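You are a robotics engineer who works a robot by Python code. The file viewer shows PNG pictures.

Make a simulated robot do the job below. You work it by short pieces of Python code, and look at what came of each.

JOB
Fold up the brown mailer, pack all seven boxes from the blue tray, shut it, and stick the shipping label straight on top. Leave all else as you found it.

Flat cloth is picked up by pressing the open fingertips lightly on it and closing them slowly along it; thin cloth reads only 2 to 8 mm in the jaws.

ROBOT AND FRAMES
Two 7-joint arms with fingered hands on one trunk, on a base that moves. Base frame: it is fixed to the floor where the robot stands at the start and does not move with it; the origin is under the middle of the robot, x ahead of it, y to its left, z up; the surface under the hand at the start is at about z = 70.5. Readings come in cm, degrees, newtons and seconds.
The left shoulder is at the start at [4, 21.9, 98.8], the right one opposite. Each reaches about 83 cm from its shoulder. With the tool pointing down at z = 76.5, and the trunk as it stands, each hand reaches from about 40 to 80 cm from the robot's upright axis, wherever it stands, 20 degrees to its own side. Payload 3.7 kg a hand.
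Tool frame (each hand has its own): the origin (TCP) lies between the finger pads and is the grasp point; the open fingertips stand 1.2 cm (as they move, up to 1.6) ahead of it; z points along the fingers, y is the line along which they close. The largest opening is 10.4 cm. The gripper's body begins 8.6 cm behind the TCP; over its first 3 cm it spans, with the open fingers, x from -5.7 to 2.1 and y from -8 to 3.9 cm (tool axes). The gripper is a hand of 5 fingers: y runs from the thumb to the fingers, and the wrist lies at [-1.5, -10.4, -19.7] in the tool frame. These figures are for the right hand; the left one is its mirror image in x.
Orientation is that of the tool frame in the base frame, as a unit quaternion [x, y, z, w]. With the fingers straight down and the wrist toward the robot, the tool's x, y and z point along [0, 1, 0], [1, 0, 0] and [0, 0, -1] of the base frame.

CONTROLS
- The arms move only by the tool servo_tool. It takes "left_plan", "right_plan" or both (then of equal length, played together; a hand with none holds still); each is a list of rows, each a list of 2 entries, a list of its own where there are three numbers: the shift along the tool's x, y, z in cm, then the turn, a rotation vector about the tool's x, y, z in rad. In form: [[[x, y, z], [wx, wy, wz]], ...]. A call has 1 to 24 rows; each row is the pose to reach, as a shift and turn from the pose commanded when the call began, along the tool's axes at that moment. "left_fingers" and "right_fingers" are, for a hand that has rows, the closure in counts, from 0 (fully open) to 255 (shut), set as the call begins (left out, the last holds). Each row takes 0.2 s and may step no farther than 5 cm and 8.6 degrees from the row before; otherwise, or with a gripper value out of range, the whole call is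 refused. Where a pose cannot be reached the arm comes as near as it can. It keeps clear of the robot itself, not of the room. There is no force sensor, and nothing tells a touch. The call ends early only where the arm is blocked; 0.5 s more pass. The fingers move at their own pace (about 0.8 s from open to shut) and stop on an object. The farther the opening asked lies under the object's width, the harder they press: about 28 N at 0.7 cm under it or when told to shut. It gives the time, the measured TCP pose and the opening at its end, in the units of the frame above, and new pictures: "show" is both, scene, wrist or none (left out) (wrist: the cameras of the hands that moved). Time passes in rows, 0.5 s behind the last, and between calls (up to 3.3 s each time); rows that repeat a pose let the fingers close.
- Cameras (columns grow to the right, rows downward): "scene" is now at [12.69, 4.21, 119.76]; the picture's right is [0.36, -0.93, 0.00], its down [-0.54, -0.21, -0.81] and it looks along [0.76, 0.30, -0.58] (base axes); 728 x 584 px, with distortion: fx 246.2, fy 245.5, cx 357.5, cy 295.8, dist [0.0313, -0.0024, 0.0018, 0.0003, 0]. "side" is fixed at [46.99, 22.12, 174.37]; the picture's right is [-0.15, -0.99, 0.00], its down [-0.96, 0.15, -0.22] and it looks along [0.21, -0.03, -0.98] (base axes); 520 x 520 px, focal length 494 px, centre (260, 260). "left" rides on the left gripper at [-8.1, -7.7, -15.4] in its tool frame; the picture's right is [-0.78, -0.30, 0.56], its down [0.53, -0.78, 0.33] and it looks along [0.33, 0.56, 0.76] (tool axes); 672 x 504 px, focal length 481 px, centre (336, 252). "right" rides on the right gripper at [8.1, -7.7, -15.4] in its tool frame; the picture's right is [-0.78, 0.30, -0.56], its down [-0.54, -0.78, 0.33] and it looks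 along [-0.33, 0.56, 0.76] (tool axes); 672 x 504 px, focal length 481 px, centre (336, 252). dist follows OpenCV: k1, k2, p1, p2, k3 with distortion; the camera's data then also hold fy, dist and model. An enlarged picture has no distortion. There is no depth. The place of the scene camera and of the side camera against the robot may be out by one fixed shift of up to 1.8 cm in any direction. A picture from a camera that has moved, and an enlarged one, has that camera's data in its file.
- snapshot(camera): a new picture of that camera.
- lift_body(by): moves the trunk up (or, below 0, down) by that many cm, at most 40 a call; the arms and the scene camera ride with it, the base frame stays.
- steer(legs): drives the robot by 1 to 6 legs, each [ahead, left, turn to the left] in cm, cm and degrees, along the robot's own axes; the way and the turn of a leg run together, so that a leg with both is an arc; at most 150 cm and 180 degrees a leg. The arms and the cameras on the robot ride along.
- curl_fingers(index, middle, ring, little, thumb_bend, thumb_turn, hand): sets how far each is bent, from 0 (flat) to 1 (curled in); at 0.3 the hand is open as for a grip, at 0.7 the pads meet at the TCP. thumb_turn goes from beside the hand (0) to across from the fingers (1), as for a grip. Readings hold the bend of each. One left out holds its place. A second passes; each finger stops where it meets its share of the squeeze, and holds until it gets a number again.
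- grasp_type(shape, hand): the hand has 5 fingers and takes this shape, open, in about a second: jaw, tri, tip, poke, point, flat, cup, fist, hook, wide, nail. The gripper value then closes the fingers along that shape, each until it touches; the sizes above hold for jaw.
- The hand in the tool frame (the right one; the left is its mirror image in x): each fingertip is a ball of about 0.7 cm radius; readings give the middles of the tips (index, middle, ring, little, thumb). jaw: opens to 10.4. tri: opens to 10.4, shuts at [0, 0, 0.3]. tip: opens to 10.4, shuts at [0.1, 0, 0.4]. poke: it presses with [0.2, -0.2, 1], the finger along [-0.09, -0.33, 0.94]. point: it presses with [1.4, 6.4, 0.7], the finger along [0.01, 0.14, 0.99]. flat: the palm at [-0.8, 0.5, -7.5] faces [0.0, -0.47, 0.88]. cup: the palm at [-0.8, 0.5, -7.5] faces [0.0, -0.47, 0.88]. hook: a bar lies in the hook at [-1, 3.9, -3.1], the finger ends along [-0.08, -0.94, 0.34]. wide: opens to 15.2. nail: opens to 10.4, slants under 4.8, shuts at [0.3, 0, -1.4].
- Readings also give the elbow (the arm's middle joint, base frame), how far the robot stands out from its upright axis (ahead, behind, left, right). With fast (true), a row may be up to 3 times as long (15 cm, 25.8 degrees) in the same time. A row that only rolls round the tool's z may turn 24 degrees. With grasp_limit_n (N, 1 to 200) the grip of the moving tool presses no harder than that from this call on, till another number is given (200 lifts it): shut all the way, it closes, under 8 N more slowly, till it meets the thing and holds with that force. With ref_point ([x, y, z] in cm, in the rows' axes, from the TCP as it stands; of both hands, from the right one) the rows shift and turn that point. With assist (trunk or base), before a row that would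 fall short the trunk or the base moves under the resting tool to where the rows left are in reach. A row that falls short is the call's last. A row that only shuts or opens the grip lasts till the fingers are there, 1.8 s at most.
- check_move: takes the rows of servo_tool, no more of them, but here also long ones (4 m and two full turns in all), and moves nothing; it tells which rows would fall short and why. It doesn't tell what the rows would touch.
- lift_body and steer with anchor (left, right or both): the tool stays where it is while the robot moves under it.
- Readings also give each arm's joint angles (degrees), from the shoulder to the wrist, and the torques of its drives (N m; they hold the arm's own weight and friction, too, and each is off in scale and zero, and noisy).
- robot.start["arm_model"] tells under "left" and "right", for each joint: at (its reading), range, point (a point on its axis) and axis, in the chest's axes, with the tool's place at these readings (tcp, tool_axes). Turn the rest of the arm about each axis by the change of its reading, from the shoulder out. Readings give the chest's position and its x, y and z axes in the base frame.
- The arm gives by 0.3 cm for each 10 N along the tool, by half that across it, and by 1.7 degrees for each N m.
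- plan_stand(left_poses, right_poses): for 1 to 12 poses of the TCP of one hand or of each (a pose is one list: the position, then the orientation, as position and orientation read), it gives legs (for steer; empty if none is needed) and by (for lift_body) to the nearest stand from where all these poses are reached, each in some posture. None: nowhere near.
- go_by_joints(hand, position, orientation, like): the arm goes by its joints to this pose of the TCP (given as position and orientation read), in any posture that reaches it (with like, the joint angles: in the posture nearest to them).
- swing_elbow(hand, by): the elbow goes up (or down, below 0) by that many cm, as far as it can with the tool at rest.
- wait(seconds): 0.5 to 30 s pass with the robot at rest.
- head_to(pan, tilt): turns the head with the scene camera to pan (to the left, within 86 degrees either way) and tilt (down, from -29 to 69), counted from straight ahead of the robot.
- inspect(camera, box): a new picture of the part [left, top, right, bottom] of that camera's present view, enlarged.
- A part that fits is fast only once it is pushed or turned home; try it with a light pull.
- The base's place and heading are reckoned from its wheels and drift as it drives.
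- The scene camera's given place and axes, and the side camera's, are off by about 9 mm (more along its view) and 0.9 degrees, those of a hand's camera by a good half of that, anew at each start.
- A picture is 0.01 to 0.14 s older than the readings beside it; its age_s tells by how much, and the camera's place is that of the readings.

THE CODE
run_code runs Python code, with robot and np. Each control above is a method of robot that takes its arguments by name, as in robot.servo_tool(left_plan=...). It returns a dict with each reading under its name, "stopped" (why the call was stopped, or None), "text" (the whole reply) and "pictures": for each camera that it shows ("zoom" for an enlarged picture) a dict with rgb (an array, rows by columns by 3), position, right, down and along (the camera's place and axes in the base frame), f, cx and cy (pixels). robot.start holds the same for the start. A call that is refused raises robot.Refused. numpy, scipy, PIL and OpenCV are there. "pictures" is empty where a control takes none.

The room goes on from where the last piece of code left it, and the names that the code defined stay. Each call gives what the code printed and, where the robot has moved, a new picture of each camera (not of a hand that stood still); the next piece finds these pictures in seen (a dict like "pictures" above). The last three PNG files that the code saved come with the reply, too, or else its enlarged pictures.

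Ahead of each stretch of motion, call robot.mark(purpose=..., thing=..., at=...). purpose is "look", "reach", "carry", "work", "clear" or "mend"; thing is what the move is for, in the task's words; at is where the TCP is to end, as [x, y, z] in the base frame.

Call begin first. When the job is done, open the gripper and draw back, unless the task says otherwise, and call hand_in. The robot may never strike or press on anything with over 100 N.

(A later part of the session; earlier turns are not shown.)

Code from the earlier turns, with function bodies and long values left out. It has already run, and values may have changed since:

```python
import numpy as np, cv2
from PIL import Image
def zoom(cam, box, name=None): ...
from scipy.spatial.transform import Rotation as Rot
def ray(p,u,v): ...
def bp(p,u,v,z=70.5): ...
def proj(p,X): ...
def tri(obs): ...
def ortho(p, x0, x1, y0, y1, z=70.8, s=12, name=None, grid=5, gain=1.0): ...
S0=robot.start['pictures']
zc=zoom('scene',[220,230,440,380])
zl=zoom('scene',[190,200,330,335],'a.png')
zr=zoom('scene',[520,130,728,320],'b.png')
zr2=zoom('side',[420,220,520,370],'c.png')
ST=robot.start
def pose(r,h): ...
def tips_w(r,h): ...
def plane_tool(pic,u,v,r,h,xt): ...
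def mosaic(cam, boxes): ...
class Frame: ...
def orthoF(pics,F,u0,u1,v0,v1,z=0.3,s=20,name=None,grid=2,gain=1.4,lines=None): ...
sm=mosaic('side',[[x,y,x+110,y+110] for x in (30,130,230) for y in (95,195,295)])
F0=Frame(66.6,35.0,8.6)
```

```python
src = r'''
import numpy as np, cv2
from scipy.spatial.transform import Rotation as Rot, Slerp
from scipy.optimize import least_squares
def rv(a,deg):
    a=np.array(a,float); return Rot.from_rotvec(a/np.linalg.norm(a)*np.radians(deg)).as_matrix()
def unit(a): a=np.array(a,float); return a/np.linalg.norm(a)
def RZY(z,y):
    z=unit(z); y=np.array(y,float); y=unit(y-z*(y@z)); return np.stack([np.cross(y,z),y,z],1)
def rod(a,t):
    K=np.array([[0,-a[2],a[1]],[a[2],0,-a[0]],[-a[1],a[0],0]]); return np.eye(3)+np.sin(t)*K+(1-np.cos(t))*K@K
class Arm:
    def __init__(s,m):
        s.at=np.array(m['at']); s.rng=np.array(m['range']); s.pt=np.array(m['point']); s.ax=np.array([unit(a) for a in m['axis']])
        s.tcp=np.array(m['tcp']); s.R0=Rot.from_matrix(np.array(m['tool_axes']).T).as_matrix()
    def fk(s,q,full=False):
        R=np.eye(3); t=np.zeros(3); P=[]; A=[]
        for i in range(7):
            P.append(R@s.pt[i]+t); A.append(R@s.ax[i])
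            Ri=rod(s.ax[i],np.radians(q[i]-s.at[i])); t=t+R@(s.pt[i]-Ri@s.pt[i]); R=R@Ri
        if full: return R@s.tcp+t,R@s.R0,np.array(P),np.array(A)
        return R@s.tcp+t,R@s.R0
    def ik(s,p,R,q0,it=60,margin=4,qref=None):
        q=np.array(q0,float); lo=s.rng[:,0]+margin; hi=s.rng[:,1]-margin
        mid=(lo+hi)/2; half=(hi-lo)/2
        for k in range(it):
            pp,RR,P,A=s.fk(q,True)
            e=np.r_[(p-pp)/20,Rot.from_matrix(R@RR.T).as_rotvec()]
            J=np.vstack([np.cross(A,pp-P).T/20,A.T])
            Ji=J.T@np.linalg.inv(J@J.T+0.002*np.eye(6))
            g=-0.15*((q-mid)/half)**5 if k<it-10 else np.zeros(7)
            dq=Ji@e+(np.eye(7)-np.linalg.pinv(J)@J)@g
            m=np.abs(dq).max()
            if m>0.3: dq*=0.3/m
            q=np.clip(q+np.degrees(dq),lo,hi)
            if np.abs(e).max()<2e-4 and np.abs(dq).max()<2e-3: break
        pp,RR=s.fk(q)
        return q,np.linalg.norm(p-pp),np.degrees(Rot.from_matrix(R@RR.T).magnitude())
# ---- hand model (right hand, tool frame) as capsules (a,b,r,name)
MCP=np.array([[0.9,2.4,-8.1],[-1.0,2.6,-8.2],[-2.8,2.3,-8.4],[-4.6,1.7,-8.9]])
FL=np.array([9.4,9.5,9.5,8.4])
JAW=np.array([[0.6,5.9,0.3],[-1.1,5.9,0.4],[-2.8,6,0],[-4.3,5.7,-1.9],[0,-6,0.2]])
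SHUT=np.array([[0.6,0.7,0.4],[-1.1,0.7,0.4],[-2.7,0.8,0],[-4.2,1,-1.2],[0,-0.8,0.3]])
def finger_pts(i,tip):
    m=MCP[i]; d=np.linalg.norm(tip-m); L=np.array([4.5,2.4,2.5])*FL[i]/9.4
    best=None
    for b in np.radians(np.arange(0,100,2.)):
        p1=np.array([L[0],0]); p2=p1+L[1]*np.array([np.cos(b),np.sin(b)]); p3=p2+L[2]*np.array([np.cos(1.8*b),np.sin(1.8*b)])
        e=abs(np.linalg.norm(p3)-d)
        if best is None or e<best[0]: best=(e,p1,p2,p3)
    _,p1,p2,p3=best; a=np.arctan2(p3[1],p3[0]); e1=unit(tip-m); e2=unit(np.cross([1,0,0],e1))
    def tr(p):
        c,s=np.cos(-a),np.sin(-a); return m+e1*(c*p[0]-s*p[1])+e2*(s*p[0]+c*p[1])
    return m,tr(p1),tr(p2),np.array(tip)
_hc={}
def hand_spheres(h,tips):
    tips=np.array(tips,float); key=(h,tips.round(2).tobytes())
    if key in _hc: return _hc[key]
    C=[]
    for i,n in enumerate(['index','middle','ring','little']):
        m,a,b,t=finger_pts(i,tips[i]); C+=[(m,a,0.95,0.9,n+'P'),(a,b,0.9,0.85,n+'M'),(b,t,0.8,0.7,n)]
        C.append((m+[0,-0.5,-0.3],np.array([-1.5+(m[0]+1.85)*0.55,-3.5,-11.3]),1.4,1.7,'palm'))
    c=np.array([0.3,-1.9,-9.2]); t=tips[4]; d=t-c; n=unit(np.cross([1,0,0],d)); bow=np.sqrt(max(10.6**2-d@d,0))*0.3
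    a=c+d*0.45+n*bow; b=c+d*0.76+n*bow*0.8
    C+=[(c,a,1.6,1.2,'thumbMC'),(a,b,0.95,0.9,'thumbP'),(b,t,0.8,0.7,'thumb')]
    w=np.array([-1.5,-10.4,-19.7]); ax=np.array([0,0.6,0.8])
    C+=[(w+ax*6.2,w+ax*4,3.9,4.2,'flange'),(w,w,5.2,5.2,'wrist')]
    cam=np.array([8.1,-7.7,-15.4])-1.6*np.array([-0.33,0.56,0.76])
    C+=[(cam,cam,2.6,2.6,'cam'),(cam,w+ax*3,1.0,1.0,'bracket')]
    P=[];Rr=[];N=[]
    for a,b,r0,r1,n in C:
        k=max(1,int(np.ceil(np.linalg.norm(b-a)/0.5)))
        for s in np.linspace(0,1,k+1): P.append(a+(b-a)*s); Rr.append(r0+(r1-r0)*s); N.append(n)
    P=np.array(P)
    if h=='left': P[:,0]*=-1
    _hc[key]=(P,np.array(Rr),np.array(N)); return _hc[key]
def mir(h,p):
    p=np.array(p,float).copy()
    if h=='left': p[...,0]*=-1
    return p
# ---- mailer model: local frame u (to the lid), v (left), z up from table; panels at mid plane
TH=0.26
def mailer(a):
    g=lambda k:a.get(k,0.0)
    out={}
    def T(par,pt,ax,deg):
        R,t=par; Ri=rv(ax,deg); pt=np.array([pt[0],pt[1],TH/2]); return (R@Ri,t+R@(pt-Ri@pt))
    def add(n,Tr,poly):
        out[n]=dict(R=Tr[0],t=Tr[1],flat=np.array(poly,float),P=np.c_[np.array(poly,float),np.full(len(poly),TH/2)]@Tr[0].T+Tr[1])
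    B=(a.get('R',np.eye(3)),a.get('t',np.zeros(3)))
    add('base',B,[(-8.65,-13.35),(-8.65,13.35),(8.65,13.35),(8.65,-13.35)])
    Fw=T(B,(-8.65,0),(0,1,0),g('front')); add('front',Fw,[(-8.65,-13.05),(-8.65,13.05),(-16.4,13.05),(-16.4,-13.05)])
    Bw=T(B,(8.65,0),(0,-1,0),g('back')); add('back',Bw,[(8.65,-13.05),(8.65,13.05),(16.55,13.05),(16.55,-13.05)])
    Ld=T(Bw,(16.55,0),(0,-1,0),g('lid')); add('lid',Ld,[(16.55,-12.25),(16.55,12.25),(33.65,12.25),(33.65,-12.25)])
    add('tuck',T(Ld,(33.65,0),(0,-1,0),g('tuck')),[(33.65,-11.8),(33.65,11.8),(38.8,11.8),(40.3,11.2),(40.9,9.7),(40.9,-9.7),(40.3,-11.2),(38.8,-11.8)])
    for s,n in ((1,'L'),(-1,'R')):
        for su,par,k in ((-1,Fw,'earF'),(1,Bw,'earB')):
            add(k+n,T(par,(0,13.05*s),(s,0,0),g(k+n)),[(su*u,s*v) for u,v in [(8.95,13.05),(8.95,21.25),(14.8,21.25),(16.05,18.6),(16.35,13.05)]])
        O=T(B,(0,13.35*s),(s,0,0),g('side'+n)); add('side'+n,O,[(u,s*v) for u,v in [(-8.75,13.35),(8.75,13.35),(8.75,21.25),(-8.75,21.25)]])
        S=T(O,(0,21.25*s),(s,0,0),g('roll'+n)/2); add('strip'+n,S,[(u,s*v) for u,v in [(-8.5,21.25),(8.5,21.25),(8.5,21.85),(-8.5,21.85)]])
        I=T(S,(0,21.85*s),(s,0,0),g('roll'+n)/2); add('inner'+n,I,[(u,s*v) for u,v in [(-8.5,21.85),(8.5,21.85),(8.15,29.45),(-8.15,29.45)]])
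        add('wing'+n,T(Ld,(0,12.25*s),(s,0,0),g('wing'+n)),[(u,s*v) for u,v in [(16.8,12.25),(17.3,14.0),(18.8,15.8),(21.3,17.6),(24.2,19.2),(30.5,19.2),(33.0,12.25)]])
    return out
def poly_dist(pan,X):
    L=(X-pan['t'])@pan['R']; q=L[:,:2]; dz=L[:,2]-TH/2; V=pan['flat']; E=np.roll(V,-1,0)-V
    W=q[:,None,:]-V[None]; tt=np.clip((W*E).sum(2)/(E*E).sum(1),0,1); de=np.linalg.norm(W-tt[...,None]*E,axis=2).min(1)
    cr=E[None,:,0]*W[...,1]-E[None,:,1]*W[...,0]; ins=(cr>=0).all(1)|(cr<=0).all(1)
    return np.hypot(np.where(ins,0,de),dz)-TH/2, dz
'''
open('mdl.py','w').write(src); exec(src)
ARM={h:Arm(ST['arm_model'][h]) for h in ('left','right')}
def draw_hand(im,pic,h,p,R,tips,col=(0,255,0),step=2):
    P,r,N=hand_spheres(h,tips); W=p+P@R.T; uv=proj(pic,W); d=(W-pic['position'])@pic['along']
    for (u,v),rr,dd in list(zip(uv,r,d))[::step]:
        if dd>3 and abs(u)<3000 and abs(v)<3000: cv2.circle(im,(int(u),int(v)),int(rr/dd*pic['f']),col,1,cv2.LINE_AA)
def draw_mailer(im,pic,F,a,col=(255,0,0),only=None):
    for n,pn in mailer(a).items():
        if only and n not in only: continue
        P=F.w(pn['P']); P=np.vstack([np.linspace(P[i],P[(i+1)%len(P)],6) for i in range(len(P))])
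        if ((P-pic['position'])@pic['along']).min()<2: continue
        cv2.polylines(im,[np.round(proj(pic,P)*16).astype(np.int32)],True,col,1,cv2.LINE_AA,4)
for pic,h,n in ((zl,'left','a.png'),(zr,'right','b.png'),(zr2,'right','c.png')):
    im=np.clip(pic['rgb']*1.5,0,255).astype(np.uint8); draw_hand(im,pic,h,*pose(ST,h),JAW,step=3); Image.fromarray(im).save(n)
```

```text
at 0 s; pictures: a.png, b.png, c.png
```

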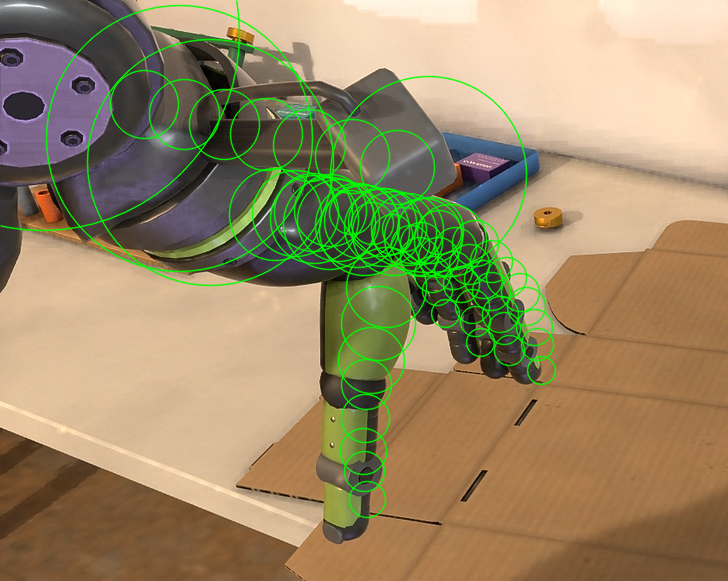

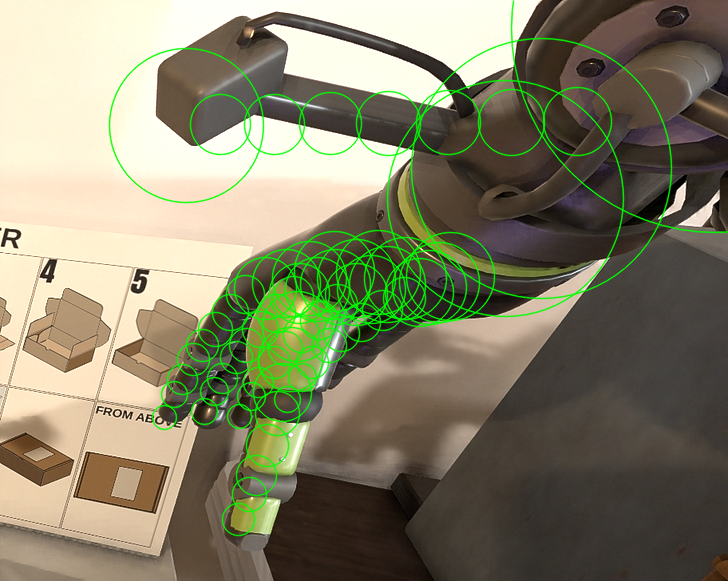

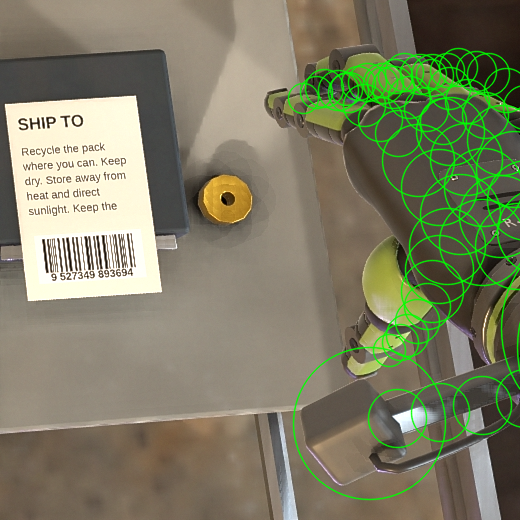

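```python
U=np.array([1.,0,0]);V=np.array([0,1.,0]);Z=np.array([0,0,1.])
def chestT(x,y,th,dz=0): return np.array([x,y,98.75+dz]),rv(Z,th)
rng_=np.random.default_rng(0)
def best_ik(h,p,R,ch,n=8,q0=None):
    o,Rc=ch; pl=Rc.T@(p-o); Rl=Rc.T@R; A=ARM[h]; out=[]
    for k in range(n):
        q=(A.at if q0 is None else q0) if k==0 else rng_.uniform(A.rng[:,0]*0.8,A.rng[:,1]*0.8)
        q,e,er=A.ik(pl,Rl,q)
        mar=np.minimum(q-A.rng[:,0],A.rng[:,1]-q).min()
        out.append((e+er/3,-mar,q))
    out.sort(key=lambda t:(round(t[0],1),t[1])); return out
def at_tip(h,R,P,tip):  # TCP so that tool point tip (right-hand coords) is at P
    return np.array(P,float)-R@mir(h,tip)
F1=Frame(55.2,37,-4.4)
poses=[]
Rd=RZY(-Z,U)
poses.append(('hold','right',at_tip('right',Rd,[4.3,-4,1],JAW[1]),Rd))
for th,ro in ((0,0),(45,45),(90,80),(120,85)):
    R=rv(-V,ro)@RZY(-V,-Z); P=np.array([8.65,12,0])+rv(-V,th)@np.array([11.5,0,0.8 if th==0 else -0.8])
    poses.append(('back%d'%th,'left',at_tip('left',R,P,JAW[1]),R))
for th in (0,60,120):
    R=RZY(-V,-Z); P=np.array([-8.65,10,0])+rv(V,th)@np.array([-6,0,-0.8])
    poses.append(('front%d'%th,'left',at_tip('left',R,P,JAW[0]),R))
R=rv(U,-45)@RZY(-Z,-V); poses.append(('sideL0','left',at_tip('left',R,[-7,27,-1],JAW[1]),R))
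R=RZY(-Z,-V); poses.append(('sideLend','left',np.array([-1,13,3]),R))
R=RZY(-Z,V); poses.append(('sideRend','right',np.array([-1,-13,3]),R))
for st in [(14,40,-4.4,0),(17,40,-4.4,0),(14,42,-15,0),(17,42,-10,5)]:
    print('stand',st)
    for n,h,p,R in poses:
        o=best_ik(h,F1.w(p),F1.R@R,chestT(*st),n=5)
        print('  ',n,round(o[0][0],1),round(-o[0][1]),o[0][2].round(0))
```

```text
stand (14, 40, -4.4, 0)
   hold 0.0 19 [  96.   21. -111.  125. -132.   83.  -67.]
   back0 0.0 34 [ 72.  26. -68.  36. -57.  81. -89.]
   back45 0.0 52 [  80.   57.  -94.   92.  -38.   28. -118.]
   back90 0.0 27 [   7.   41.   -8.  117.  -85.   39. -127.]
   back120 0.0 19 [ 24.  76. -55. 125.  41.  13. 113.]
   front0 0.0 6 [-13.  56.  -5. 138. -85.  67. -53.]
   front60 0.0 6 [  3.  64.  -9. 138. -76.  65. -45.]
   front120 0.0 17 [ 24.  62. -27. 127. 107. -66. 133.]
   sideL0 0.0 31 [ 37.  72. -73.  73. -12.  84.  54.]
   sideLend 0.0 34 [ 54.  49. -54. 110.  94. -75. -39.]
   sideRend 0.0 34 [ 85.  54. -95. 110. -71.  54. 137.]
stand (17, 40, -4.4, 0)
   hold 0.0 14 [  98.   19. -114.  130. -132.   85.  -61.]
   back0 0.0 45 [ 76.  36. -86.  53. -43.  70. -87.]
   back45 0.0 44 [ 31.  40. -19. 100. -91.  62. -91.]
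   back90 0.0 21 [ 57.  76. -83. 123.  50.  12. 116.]
   back120 0.0 14 [ 32.  81. -69. 130.  61.  18.  92.]
   front0 3.0 4 [-22.  51.   3. 140.  91. -71. 127.]
   front60 4.2 4 [ -9.  62.   1. 140. -78.  67. -44.]
   front120 0.0 11 [ 32.  74. -41. 133. -68.  54. -49.]
   sideL0 0.0 31 [ 13.  73. -47.  80. -18.  84.  56.]
   sideLend 0.0 27 [ 44.  48. -44. 117.  89. -80. -35.]
   sideRend 0.0 27 [ 49.  50. -50. 117.  91. -76. -35.]
stand (14, 42, -15, 0)
   hold 0.0 25 [  95.   15. -109.  119. -133.   78.  -76.]
   back0 0.0 41 [ 63.  45. -60.  58. -59.  74. -80.]
   back45 0.0 42 [  71.   72.  -84.  102.  -47.   24. -109.]
   back90 0.0 19 [ 13.  82. -40. 125.  61.  12. 105.]
   back120 0.0 12 [-34.  71.   2. 132.  40.  10. 110.]
   front0 4.6 4 [-32.  40.  17. 140.  88. -76. 128.]
   front60 4.9 4 [126.  -8. 143. 140. -95. -85. -16.]
   front120 0.0 9 [ 42.  89. -57. 135. -59.  40. -55.]
   sideL0 0.0 35 [ 32.  85. -84.  82.   3.  80.  39.]
   sideLend 0.0 25 [ 86.  68. -97. 119. -75.  50. 143.]
   sideRend 0.0 41 [ 77.  40. -83.  99. -73.  64. 131.]
stand (17, 42, -10, 5)
   hold 0.0 19 [  83.   20. -110.  125. -145.   86.  -71.]
   back0 0.0 50 [ 67.  42. -79.  58. -47.  65. -88.]
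   back45 0.0 42 [ 24.  50. -26. 102. -86.  46. -95.]
   back90 0.0 23 [ 50.  77. -88. 121.  71.  20.  89.]
   back120 0.0 17 [ -24.   22.   11.  127.  -84.   46. -152.]
   front0 0.1 4 [-33.  45.   2. 140.  82. -66. 120.]
   front60 4.3 4 [-24.  54.   4. 140.  90. -65. 131.]
   front120 0.0 10 [-52. 114.  16. 134. -23.  16. -97.]
   sideL0 0.0 30 [-11.  62. -17.  77. -30.  85.  58.]
   sideLend 0.0 25 [ 62.  61. -78. 119. -88.  53. 145.]
   sideRend 0.0 35 [ 69.  51. -84. 109. 101. -57. -47.]
at 0 s; pictures: none, as the robot has not moved
```

```python
START_PICS=dict(side_all=mosaic('side',[[x,y,x+130,y+130] for x in (0,130,260,390) for y in (0,130,260)]),
  disp_r=zoom('right',[50,170,290,410]),disp_s=zoom('side',[340,220,450,320]),disp_c=zoom('scene',[435,300,550,395]),
  l1=zoom('left',[380,30,620,210]),l2=zoom('left',[250,230,490,410]))
robot.mark(purpose='reach',thing='brown mailer',at=[67.6,23.5,98.6])
r=robot.steer(legs=[[15.5,39.5,-4.3]])
print(r['text'])
r=robot.head_to(pan=8,tilt=50)
LAST=r
```

```text
time: 3.0
left_position: [61.5, 66.8, 91.84]
left_orientation: [0.732, 0.682, -0.003, 0.0]
left_gripper_width: 10.36
left_shape: jaw
left_bend: [0.3, 0.3, 0.3, 0.3, 0.3, 0.97]
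left_fingertips: [[-0.71, 5.74, 0.34], [1.12, 5.88, 0.36], [2.83, 5.98, -0.03], [4.31, 5.73, -1.85], [0.06, -5.91, 0.16]]
left_joint angles: [56.2, 59.2, -17.5, 123.3, 67.3, -108.9, 39.5]
left_joint torques: [14.09, 5.8, 5.88, 0.25, -0.41, 0.66, 0.06]
left_elbow: [39.25, 86.18, 91.08]
right_position: [70.72, 22.66, 98.66]
right_orientation: [0.732, 0.681, -0.001, -0.001]
right_gripper_width: 10.36
right_shape: jaw
right_bend: [0.3, 0.3, 0.3, 0.3, 0.3, 0.97]
right_fingertips: [[0.62, 5.81, 0.35], [-1.09, 5.91, 0.35], [-2.8, 5.91, -0.03], [-4.3, 5.71, -1.95], [0.02, -5.92, 0.16]]
right_joint angles: [97.9, 29.6, -63.4, 91.5, -115.2, 100.9, -126.5]
right_joint torques: [14.12, -2.08, 6.27, -2.48, -0.67, -0.48, 0.16]
right_elbow: [46.17, 0.49, 103.43]
trunk travel left (down, up): [-22.5, 24.6]
robot x, y, heading: [16.84, 38.95, -4.3]
stands out: [62.3, 42.8, 56.9, 43.5]
chest position: [17.06, 38.89, 98.68]
chest axes: [[0.9974, -0.0724, -0.0016], [0.0724, 0.9974, -0.0014], [0.0017, 0.0013, 1.0]]
head pan, tilt: [21.3, 35.5]
at 4 s; pictures: scene, right, left, side, 042_zoom.png, 043_zoom.png, 044_zoom.png
```

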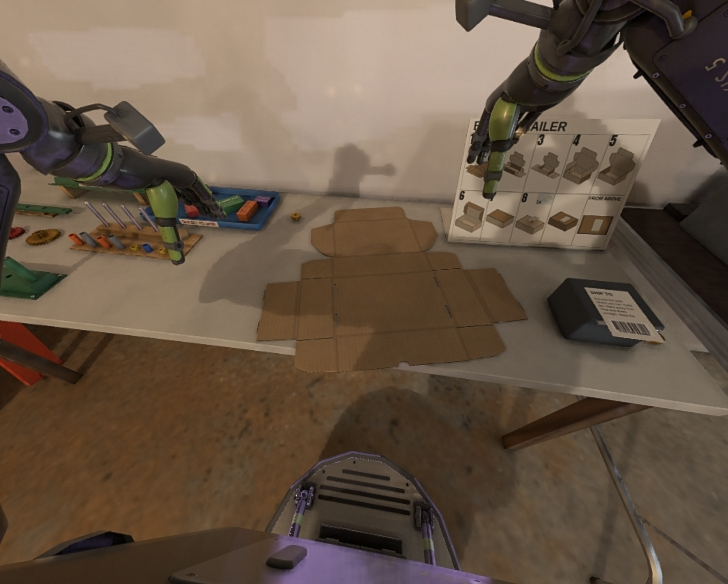

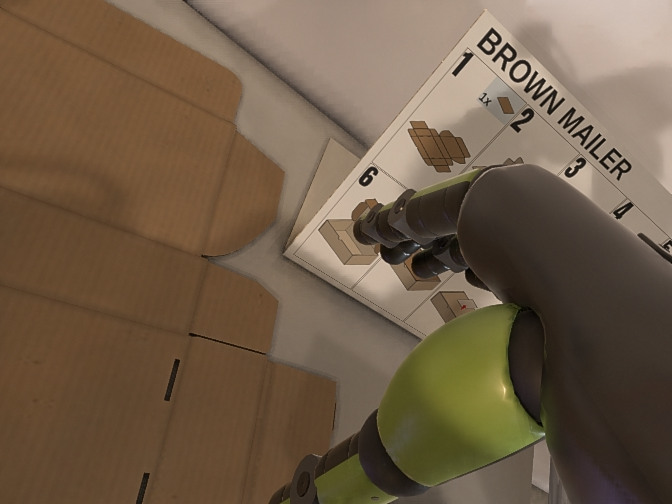

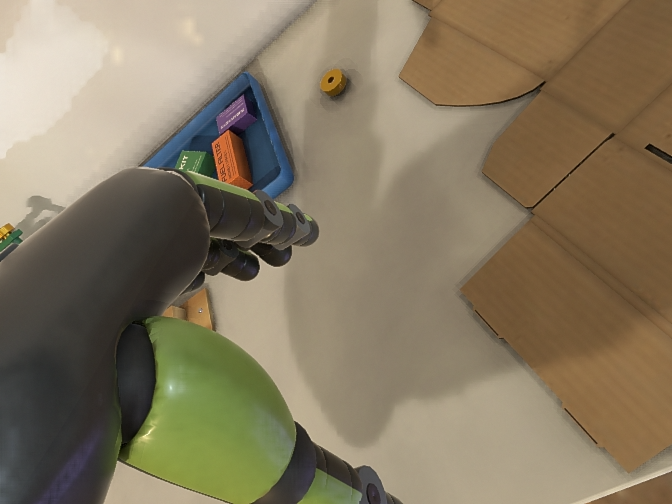

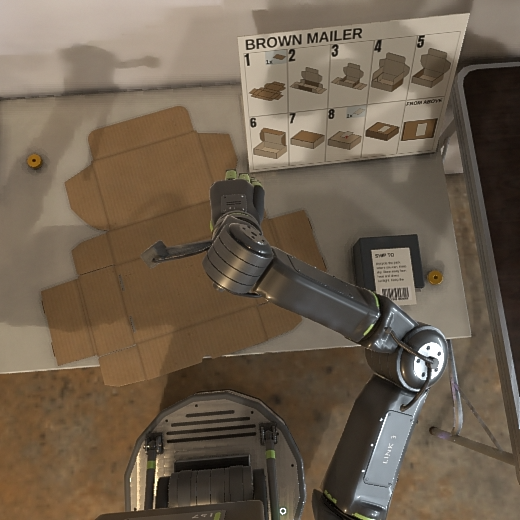

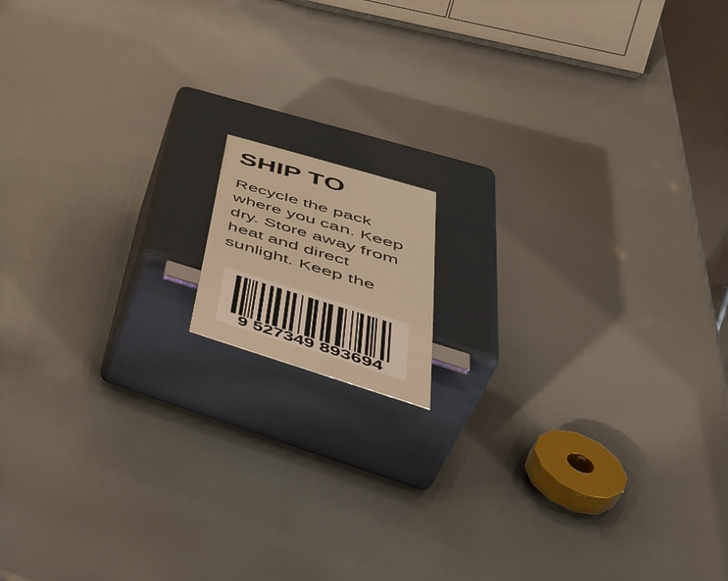

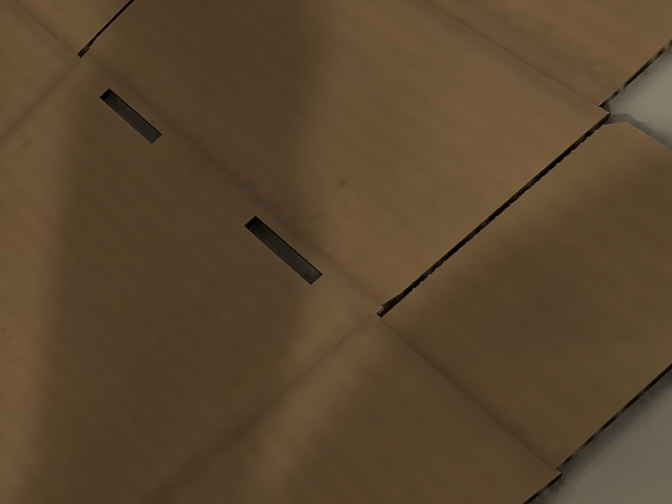

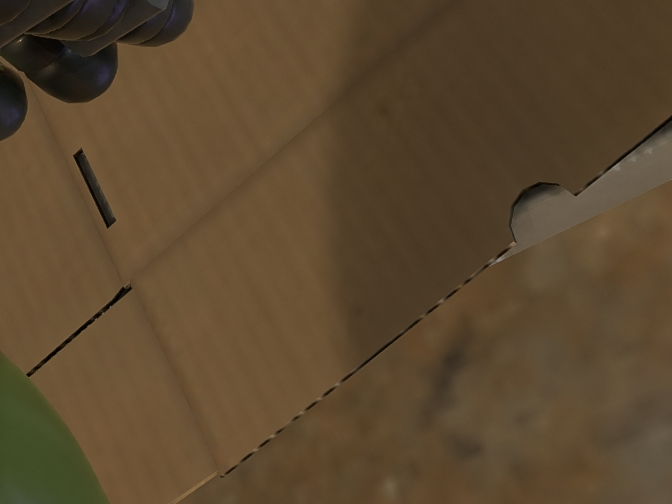

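```python
S1=dict(seen)
print(LAST['text'])
t1=zoom('scene',[170,170,295,245],'a.png')
t2=zoom('left',[130,60,310,210],'b.png')
sc1=mosaic('scene',[[x,y,x+150,y+120] for x in (245,385) for y in (195,275)])
FB=Frame(66.9,34.2,8.8)
ims=[orthoF(p,FB,-19,43,-33,33,s=10,grid=4) for p in (sc1,S1['left'],S1['right'],S1['side'])]
Image.fromarray(np.vstack([np.hstack(ims[:2]),np.hstack(ims[2:])])).save('c.png')
```

```text
time: 4.2
left_position: [61.64, 66.75, 91.9]
left_orientation: [0.732, 0.682, -0.002, 0.0]
left_gripper_width: 10.36
left_shape: jaw
left_bend: [0.3, 0.3, 0.3, 0.3, 0.3, 0.97]
left_fingertips: [[-0.71, 5.74, 0.34], [1.12, 5.88, 0.36], [2.83, 5.98, -0.03], [4.31, 5.73, -1.85], [0.06, -5.91, 0.16]]
left_joint angles: [56.3, 59.2, -17.5, 123.3, 67.3, -108.9, 39.5]
left_joint torques: [14.54, 5.43, 5.82, 0.14, -0.4, 0.67, 0.03]
left_elbow: [39.45, 86.33, 91.22]
right_position: [70.62, 22.66, 98.73]
right_orientation: [0.732, 0.681, -0.001, -0.001]
right_gripper_width: 10.36
right_shape: jaw
right_bend: [0.3, 0.3, 0.3, 0.3, 0.3, 0.97]
right_fingertips: [[0.62, 5.81, 0.35], [-1.09, 5.91, 0.35], [-2.8, 5.91, -0.03], [-4.3, 5.71, -1.95], [0.02, -5.92, 0.16]]
right_joint angles: [97.9, 29.6, -63.4, 91.6, -115.2, 100.9, -126.5]
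right_joint torques: [14.55, -1.63, 6.46, -2.09, -0.6, -0.54, 0.07]
right_elbow: [46.17, 0.49, 103.43]
trunk travel left (down, up): [-22.5, 24.6]
robot x, y, heading: [16.84, 38.96, -4.3]
stands out: [62.3, 42.8, 56.9, 43.6]
chest position: [17.05, 38.85, 98.68]
chest axes: [[0.9974, -0.0725, -0.0014], [0.0724, 0.9974, -0.0009], [0.0015, 0.0008, 1.0]]
head pan, tilt: [8.0, 50.1]
at 4 s; pictures: a.png, b.png, c.png
```

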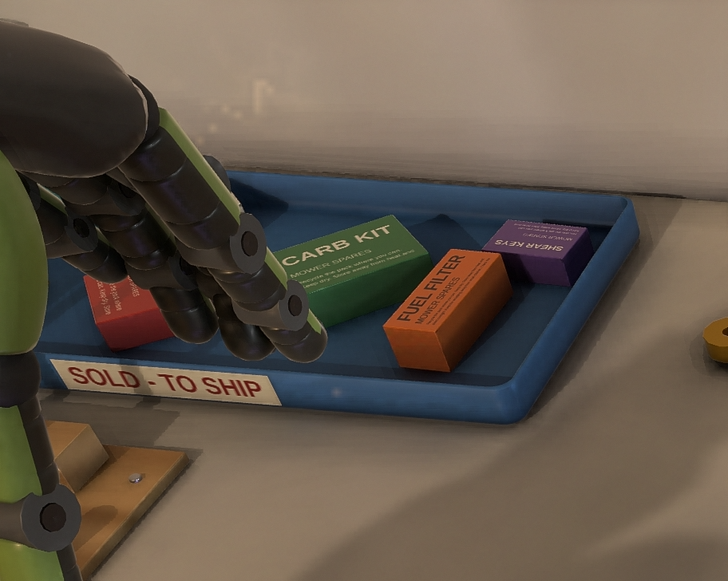

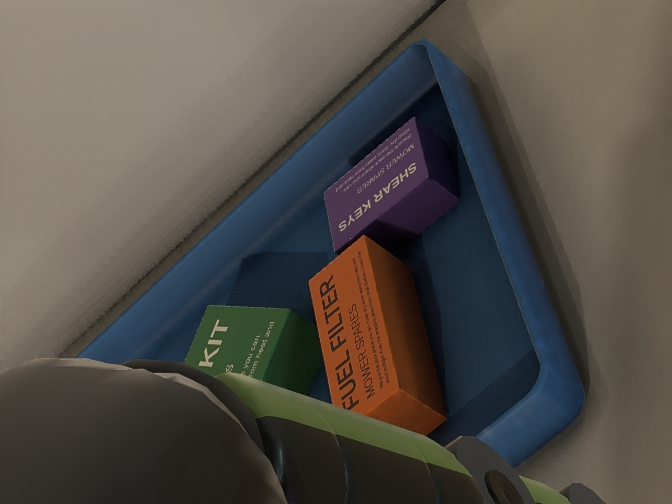

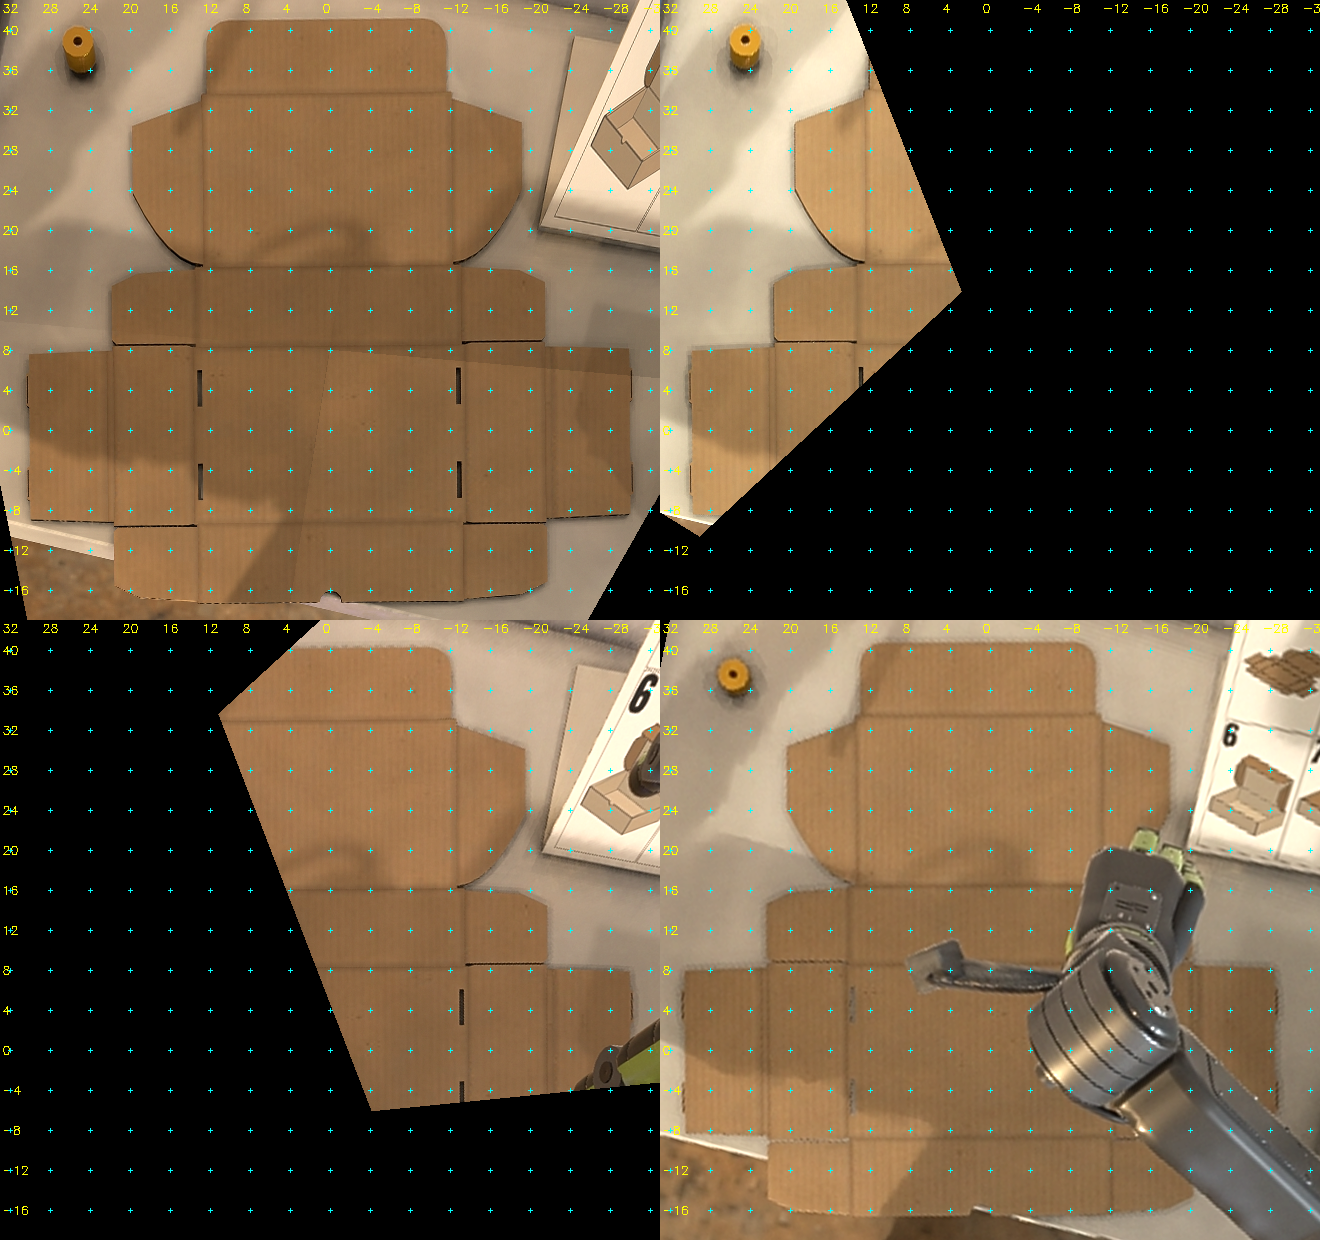

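```python
CAL={c:np.zeros(6) for c in ('scene','side','left','right')}
def cal(p,cam,x=None):
    x=CAL[cam] if x is None else x
    M=np.stack([p['right'],p['down'],p['along']],1); M=Rot.from_matrix(M).as_matrix()
    q=dict(p); q['position']=np.array(p['position'])+M@x[:3]; M2=M@Rot.from_rotvec(np.radians(x[3:])).as_matrix()
    q['right'],q['down'],q['along']=M2.T; return q
FT=Frame(66.65,35.08,9.0)
feat=[(su*4.65,sv*12.72) for su in(1,-1) for sv in(1,-1)]+[(su*8.8,sv*13.3) for su in(1,-1) for sv in(1,-1)]+[(su*8.7,sv*21.3) for su in(1,-1) for sv in(1,-1)]+[(su*8.15,sv*29.45) for su in(1,-1) for sv in(1,-1)]+[(16.6,s*12.7) for s in(1,-1)]+[(30.5,s*19.2) for s in(1,-1)]+[(33.4,s*12.2) for s in(1,-1)]+[(40.3,s*11.2) for s in(1,-1)]+[(15,s*21) for s in(1,-1)]+[(-15,-21),(-16,0)]
def hp(im):
    g=np.log(im.astype(np.float32).mean(2)+8); return cv2.GaussianBlur(g,(0,0),2)-cv2.GaussianBlur(g,(0,0),12)
def match(pics,F):
    out=[]
    for (u,v) in feat:
        T=orthoF(sm,FT,u-2.6,u+2.6,v-2.6,v+2.6,s=20,grid=0,gain=1)
        best=None
        for p in pics:
            I=orthoF(p,F,u-4,u+4,v-4,v+4,s=20,grid=0,gain=1)
            if (I.sum(2)==0).mean()>0.02: continue
            m=cv2.matchTemplate(hp(I),hp(T),cv2.TM_CCOEFF_NORMED); _,sc,_,loc=cv2.minMaxLoc(m)
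            if best is None or sc>best[0]: best=(sc,loc,p)
        if best and best[0]>0.7:
            sc,loc,p=best; du=-(loc[1]-28)/20; dv=-(loc[0]-28)/20
            out.append((p,np.array([u,v]),proj(p,F.w([u+du,v+dv,0.3]))[0],round(sc,2),du,dv))
    return out
OBS=[]
for cam,pics,st in (('side',sm,0),('scene',[zc],0),('left',[S0['left']],0),('right',[S0['right']],0),('scene',sc1,1),('left',[S1['left']],1),('right',[S1['right']],1)):
    m=match(pics,FT if cam=='side' else FB); print(cam,st,len(m)); OBS+=[(cam,st,)+o for o in m]
def resid(x):
    C={c:x[6*i:6*i+6] for i,c in enumerate(('scene','side','left','right'))}
    bx,by,bth,bz,s,ox,oy,oth=x[24:32]; r=[]
    for cam,st,p,uv,px,*_ in OBS:
        F=Frame(bx,by,bth,bz) if st==0 else Frame(bx+ox,by+oy,bth+oth,bz)
        P=F.w([uv[0]*s,uv[1]*s,0.27]); q=cal(p,cam,C[cam]); d=np.linalg.norm(P-q['position'])
        r+=list((proj(q,P)[0]-px)*d/p['f']/0.05)
    for c in C: r+=list(C[c]/(np.array([.8,.8,1,.55,.55,.55]) if c in('scene','side') else np.array([.25,.25,.35,.3,.3,.3])))
    r+=[(bz-70.5)/0.3,ox/0.4,oy/0.4,oth/0.3]
    return np.array(r)
x0=np.r_[np.zeros(24),66.9,34.2,8.8,70.5,1,0,0,0]
sol=least_squares(resid,x0,loss='soft_l1'); x=sol.x
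sd=np.sqrt(np.diag(np.linalg.inv(sol.jac.T@sol.jac)))
for i,c in enumerate(('scene','side','left','right')): CAL[c]=x[6*i:6*i+6].copy(); print(c,CAL[c],sd[6*i:6*i+6])
print(np.round(x[24:],4).tolist(),sd[24:],np.sqrt(np.mean(sol.fun**2)))
```

```text
side 0 13
scene 0 15
left 0 9
right 0 1
scene 1 22
left 1 4
right 1 8
scene [ 0.09  0.34  0.15  0.28 -0.03 -0.1 ] [0.24 0.19 0.15 0.04 0.13 0.1 ]
side [ 0.93 -0.25 -1.35  0.02  0.04 -0.04] [0.4  0.35 0.34 0.12 0.18 0.16]
left [ 0.1   0.02 -0.33 -0.45 -0.   -0.12] [0.19 0.19 0.2  0.13 0.11 0.14]
right [-0.24 -0.14 -0.95  0.42  0.22 -0.15] [0.28 0.23 0.19 0.26 0.25 0.13]
[66.7531, 34.2611, 9.0338, 70.4893, 1.0135, -0.218, -0.1059, 0.2877] [0.3  0.25 0.16 0.25 0.   0.13 0.17 0.07] 1.157597751612408
at 4 s; pictures: none, as the robot has not moved
```

```python
FB=Frame(66.53,34.15,9.32)
FE=Frame(50.3,35,-4.3)
e1=[cal(p,'scene') for p in mosaic('scene',[[x,310,x+160,430] for x in (130,270,410)])]
e2=[cal(p,'side') for p in mosaic('side',[[x,300,x+160,400] for x in (0,150,300)])]
ims=[orthoF(p,FE,-6,6,-45,45,z=0,s=16,grid=2) for p in (e1,e2,cal(S0['left'],'left'),cal(S1['left'],'left'))]
Image.fromarray(np.vstack(ims)).save('a.png')
```

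```text
at 4 s; pictures: a.png
```

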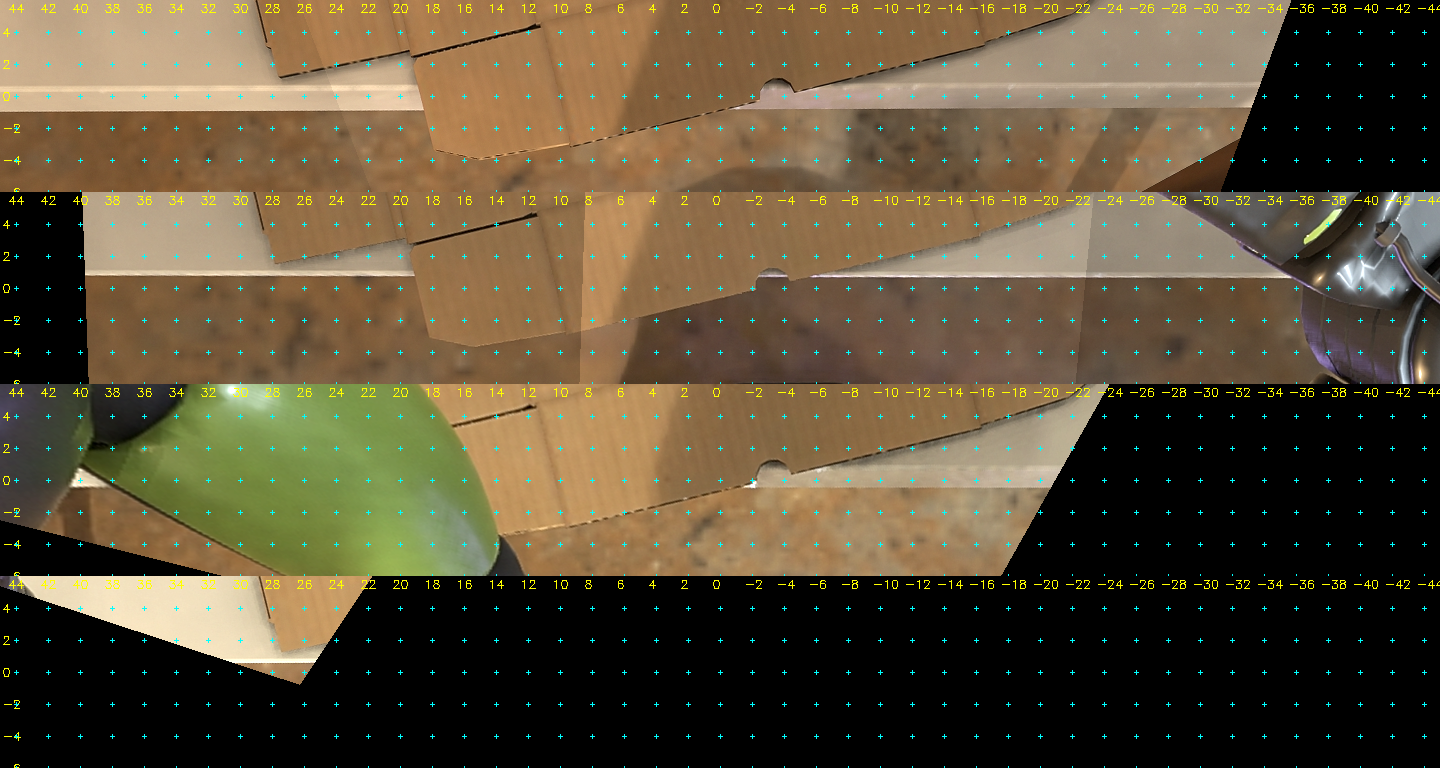

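```python
src2=r'''
CMD={}
def sync(r,hands=('left','right')):
    for h in hands: CMD[h]=pose(r,h)
def ang(Ra,Rb): return np.degrees(Rot.from_matrix(Ra.T@Rb).magnitude())
def interp(a,b,s):
    return a[0]+(b[0]-a[0])*s, a[1]@Rot.from_rotvec(Rot.from_matrix(a[1].T@b[1]).as_rotvec()*s).as_matrix()
def dense(vias,blend):
    vias=[(np.array(p,float),R) for p,R in vias]; D=[vias[0]]
    L=[max(np.linalg.norm(a[0]-b[0]),ang(a[1],b[1])/3,1e-6) for a,b in zip(vias,vias[1:])]
    for i in range(1,len(vias)):
        if i<len(vias)-1 and blend>0:
            a=interp(vias[i],vias[i-1],min(0.5,blend/L[i-1])); b=interp(vias[i],vias[i+1],min(0.5,blend/L[i]))
            for s in np.linspace(0,1,7): D.append(interp(interp(a,vias[i],s),interp(vias[i],b,s),s))
        else: D.append(vias[i])
    return D
def tlen(D,v,w): return np.r_[0,np.cumsum([max(np.linalg.norm(a[0]-b[0])/v,ang(a[1],b[1])/w,1e-9) for a,b in zip(D,D[1:])])]
def path(h,vias,v=3.5,w=7.5,n=None,blend=3,start=None,ease=True):
    D=dense([start or CMD[h]]+list(vias),blend); T=tlen(D,v,w)
    if n is None: n=max(1,int(np.ceil(T[-1]+(1.4 if ease and T[-1]>1 else 0))))
    wt=np.ones(n)
    if ease and n>=4: wt[[0,-1]]=0.5; wt[[1,-2]]=0.85
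    ts=np.cumsum(wt)/wt.sum()*T[-1]; out=[]
    for t in ts:
        i=min(np.searchsorted(T,t,side='right')-1,len(D)-2); out.append(interp(D[i],D[i+1],min(1,(t-T[i])/(T[i+1]-T[i]))))
    return out
def rows(h,P,c=None):
    p0,R0=c or CMD[h]
    return [[(R0.T@(p-p0)).round(3).tolist(),Rot.from_matrix(R0.T@R).as_rotvec().round(5).tolist()] for p,R in P]
def chk(**P):
    kw={}
    for h,pp in P.items():
        if len(pp)>24: pp=[pp[int(round(i))] for i in np.linspace(0,len(pp)-1,24)]
        kw[h+'_plan']=rows(h,pp)
    r=robot.check_move(**kw); print(r['text']); return r
def brief(r,hands=('left','right')):
    for h in hands:
        p,R=pose(r,h); e=p-CMD[h][0]
        print(h,'p',p,'err',e,'rot',(np.degrees(Rot.from_matrix(R@CMD[h][1].T).as_rotvec())).round(1),'w',r[h+'_gripper_width'],'\n   q',r[h+'_joint angles'],'tau',r[h+'_joint torques'],'\n   tips',r[h+'_fingertips'],r[h+'_bend'])
    print('t',r['time'],'stopped',r['stopped'],'chest',r['chest position'])
def go(left=None,right=None,lf=None,rf=None,quiet=False,**extra):
    global LAST
    P={h:list(p) for h,p in (('left',left),('right',right)) if p is not None}
    n=max(len(p) for p in P.values())
    for h in P: P[h]+= [P[h][-1]]*(n-len(P[h]))
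    k=int(np.ceil(n/24)); cuts=np.linspace(0,n,k+1).round().astype(int)
    for j in range(k):
        kw=dict(extra)
        for h in P: kw[h+'_plan']=rows(h,P[h][cuts[j]:cuts[j+1]])
        if j==0:
            if lf is not None: kw['left_fingers']=int(lf)
            if rf is not None: kw['right_fingers']=int(rf)
        r=robot.servo_tool(**kw); LAST=r
        for h in P: CMD[h]=P[h][cuts[j+1]-1]
        extra_txt=[l for l in r['text'].split('\n') if not any(l.startswith(s) for s in ('time','left_','right_','trunk travel','robot x','stands out','chest','head pan'))]
        if extra_txt: print('TEXT:',extra_txt)
        if r['stopped']:
            brief(r,P); sync(r,P); print('STOPPED',r['stopped']); return r
    if not quiet: brief(r,P)
    return r
def clear(h,p,R,tips,F,a,skip=(),table=True):
    P,r,N=hand_spheres(h,tips); W=p+P@R.T; L=F.l(W); out={}
    for n,pn in mailer(a).items():
        if n in skip: continue
        d=poly_dist(pn,L)[0]-r; i=d.argmin(); out[n]=(round(float(d[i]),2),str(N[i]))
    if table:
        E=FE.l(W); dz=np.maximum(np.maximum(E[:,2],-3-E[:,2]),0); du=np.maximum(-E[:,0],0)
        d=np.where((E[:,0]>0)&(E[:,2]<0)&(E[:,2]>-3),E[:,2],np.hypot(dz,du))-r; i=d.argmin(); out['table']=(round(float(d[i]),2),str(N[i]))
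    return dict(sorted([(k,v) for k,v in out.items() if v[0]<2.5],key=lambda t:t[1][0]))
'''
open('mot.py','w').write(src2); exec(src2)
sync(LAST)
FE=Frame(50.85,35,-4.15); F1=Frame(*FE.w([4.7,2.5,0])[:2],-4.15)
def W_(F,p,R): return (F.w(p),F.R@R)
Rh=rv(V,-0.9)@Rd
print((Rh@JAW.T).T)
def holdpose(F,dz=0,u=-1.6,v=-4): return W_(F,[u,v,0.27+1.0+dz],Rh)
Rpu=RZY(-V,-Z)
Pr=path('right',[holdpose(FB,7),holdpose(FB,0.8)])
print(len(Pr))
Lpre=W_(F1,at_tip('left',Rpu,[21,27,5],JAW[1]),Rpu)
print(Lpre[0], ang(CMD['left'][1],Lpre[1]))
chk(right=Pr+[holdpose(F1),])
chk(left=path('left',[Lpre]))
```

```text
[[ 5.9   0.6  -0.21]
 [ 5.91 -1.1  -0.31]
 [ 6.   -2.8   0.09]
 [ 5.67 -4.3   1.99]
 [-6.    0.   -0.29]]
10
[79.74 62.88 81.4 ] 119.75555677783892
every row is in reach
right fingertips at the last pose, as now bent (base frame): [[59.6, 33.3, 71.6], [59.6, 31.6, 71.5], [59.5, 29.9, 71.9], [59.1, 28.5, 73.8], [47.9, 33.6, 71.5]]
left hand would fall short: row 18 (row 18: the arm is stretched; short by 0.6 cm and 3.0 degrees; the last pose is in reach with the trunk moved by -5.0 cm; with assist the robot looks for a place from which the rows are in reach)
left fingertips at the last pose, as now bent (base frame): [[80.2, 62.5, 75.7], [78.5, 62.5, 75.6], [76.8, 63.0, 75.5], [75.4, 65.0, 75.8], [79.6, 62.6, 87.4]]
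at 4 s; pictures: scene, side
```

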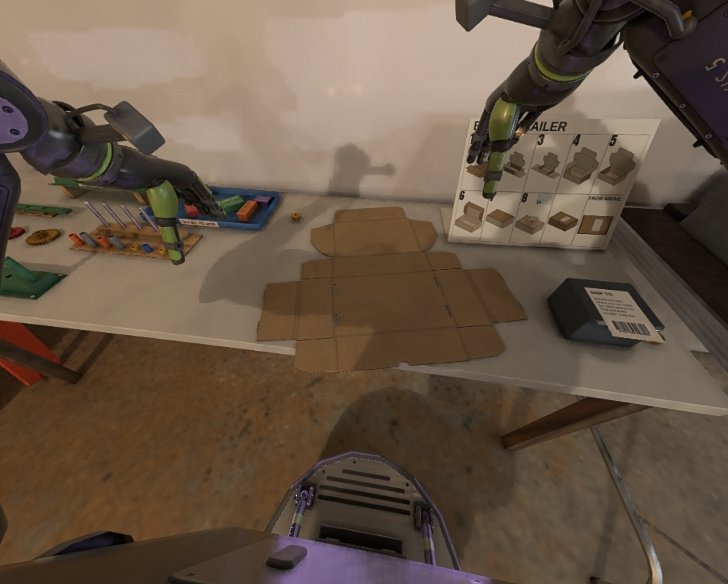

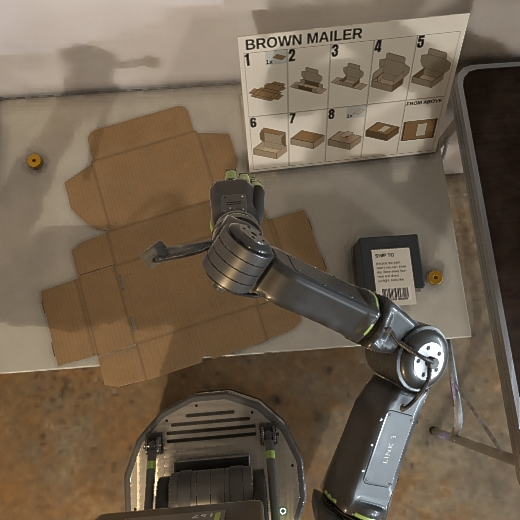

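```python
robot.mark(purpose='reach',thing='brown mailer',at=holdpose(FB)[0].tolist())
r=go(right=path('right',[holdpose(FB,7),holdpose(FB,0.5)]))
z1=zoom('scene',[310,250,450,360],'a.png')
```

```text
TEXT: ["right joints allow a turn about the tool's z of: [300.0, -40.0]"]
right p [65.58 29.79 72.24] err [-0.02 -0.15 -0.03] rot [ 0.1  0.1 -0.3] w 10.38 
   q [69.3, 32.7, -78.7, 111.4, -140.1, 78.7, -115.3] tau [12.85, -1.09, 7.24, 0.42, -0.65, -0.29, 0.03] 
   tips [[0.62, 5.81, 0.35], [-1.09, 5.91, 0.35], [-2.8, 5.91, -0.03], [-4.3, 5.71, -1.95], [0.02, -5.92, 0.16]] [0.3, 0.3, 0.3, 0.3, 0.3, 0.97]
t 7.3 stopped None chest [17.03, 38.86, 98.73]
at 7 s; pictures: scene, right, side, a.png
```

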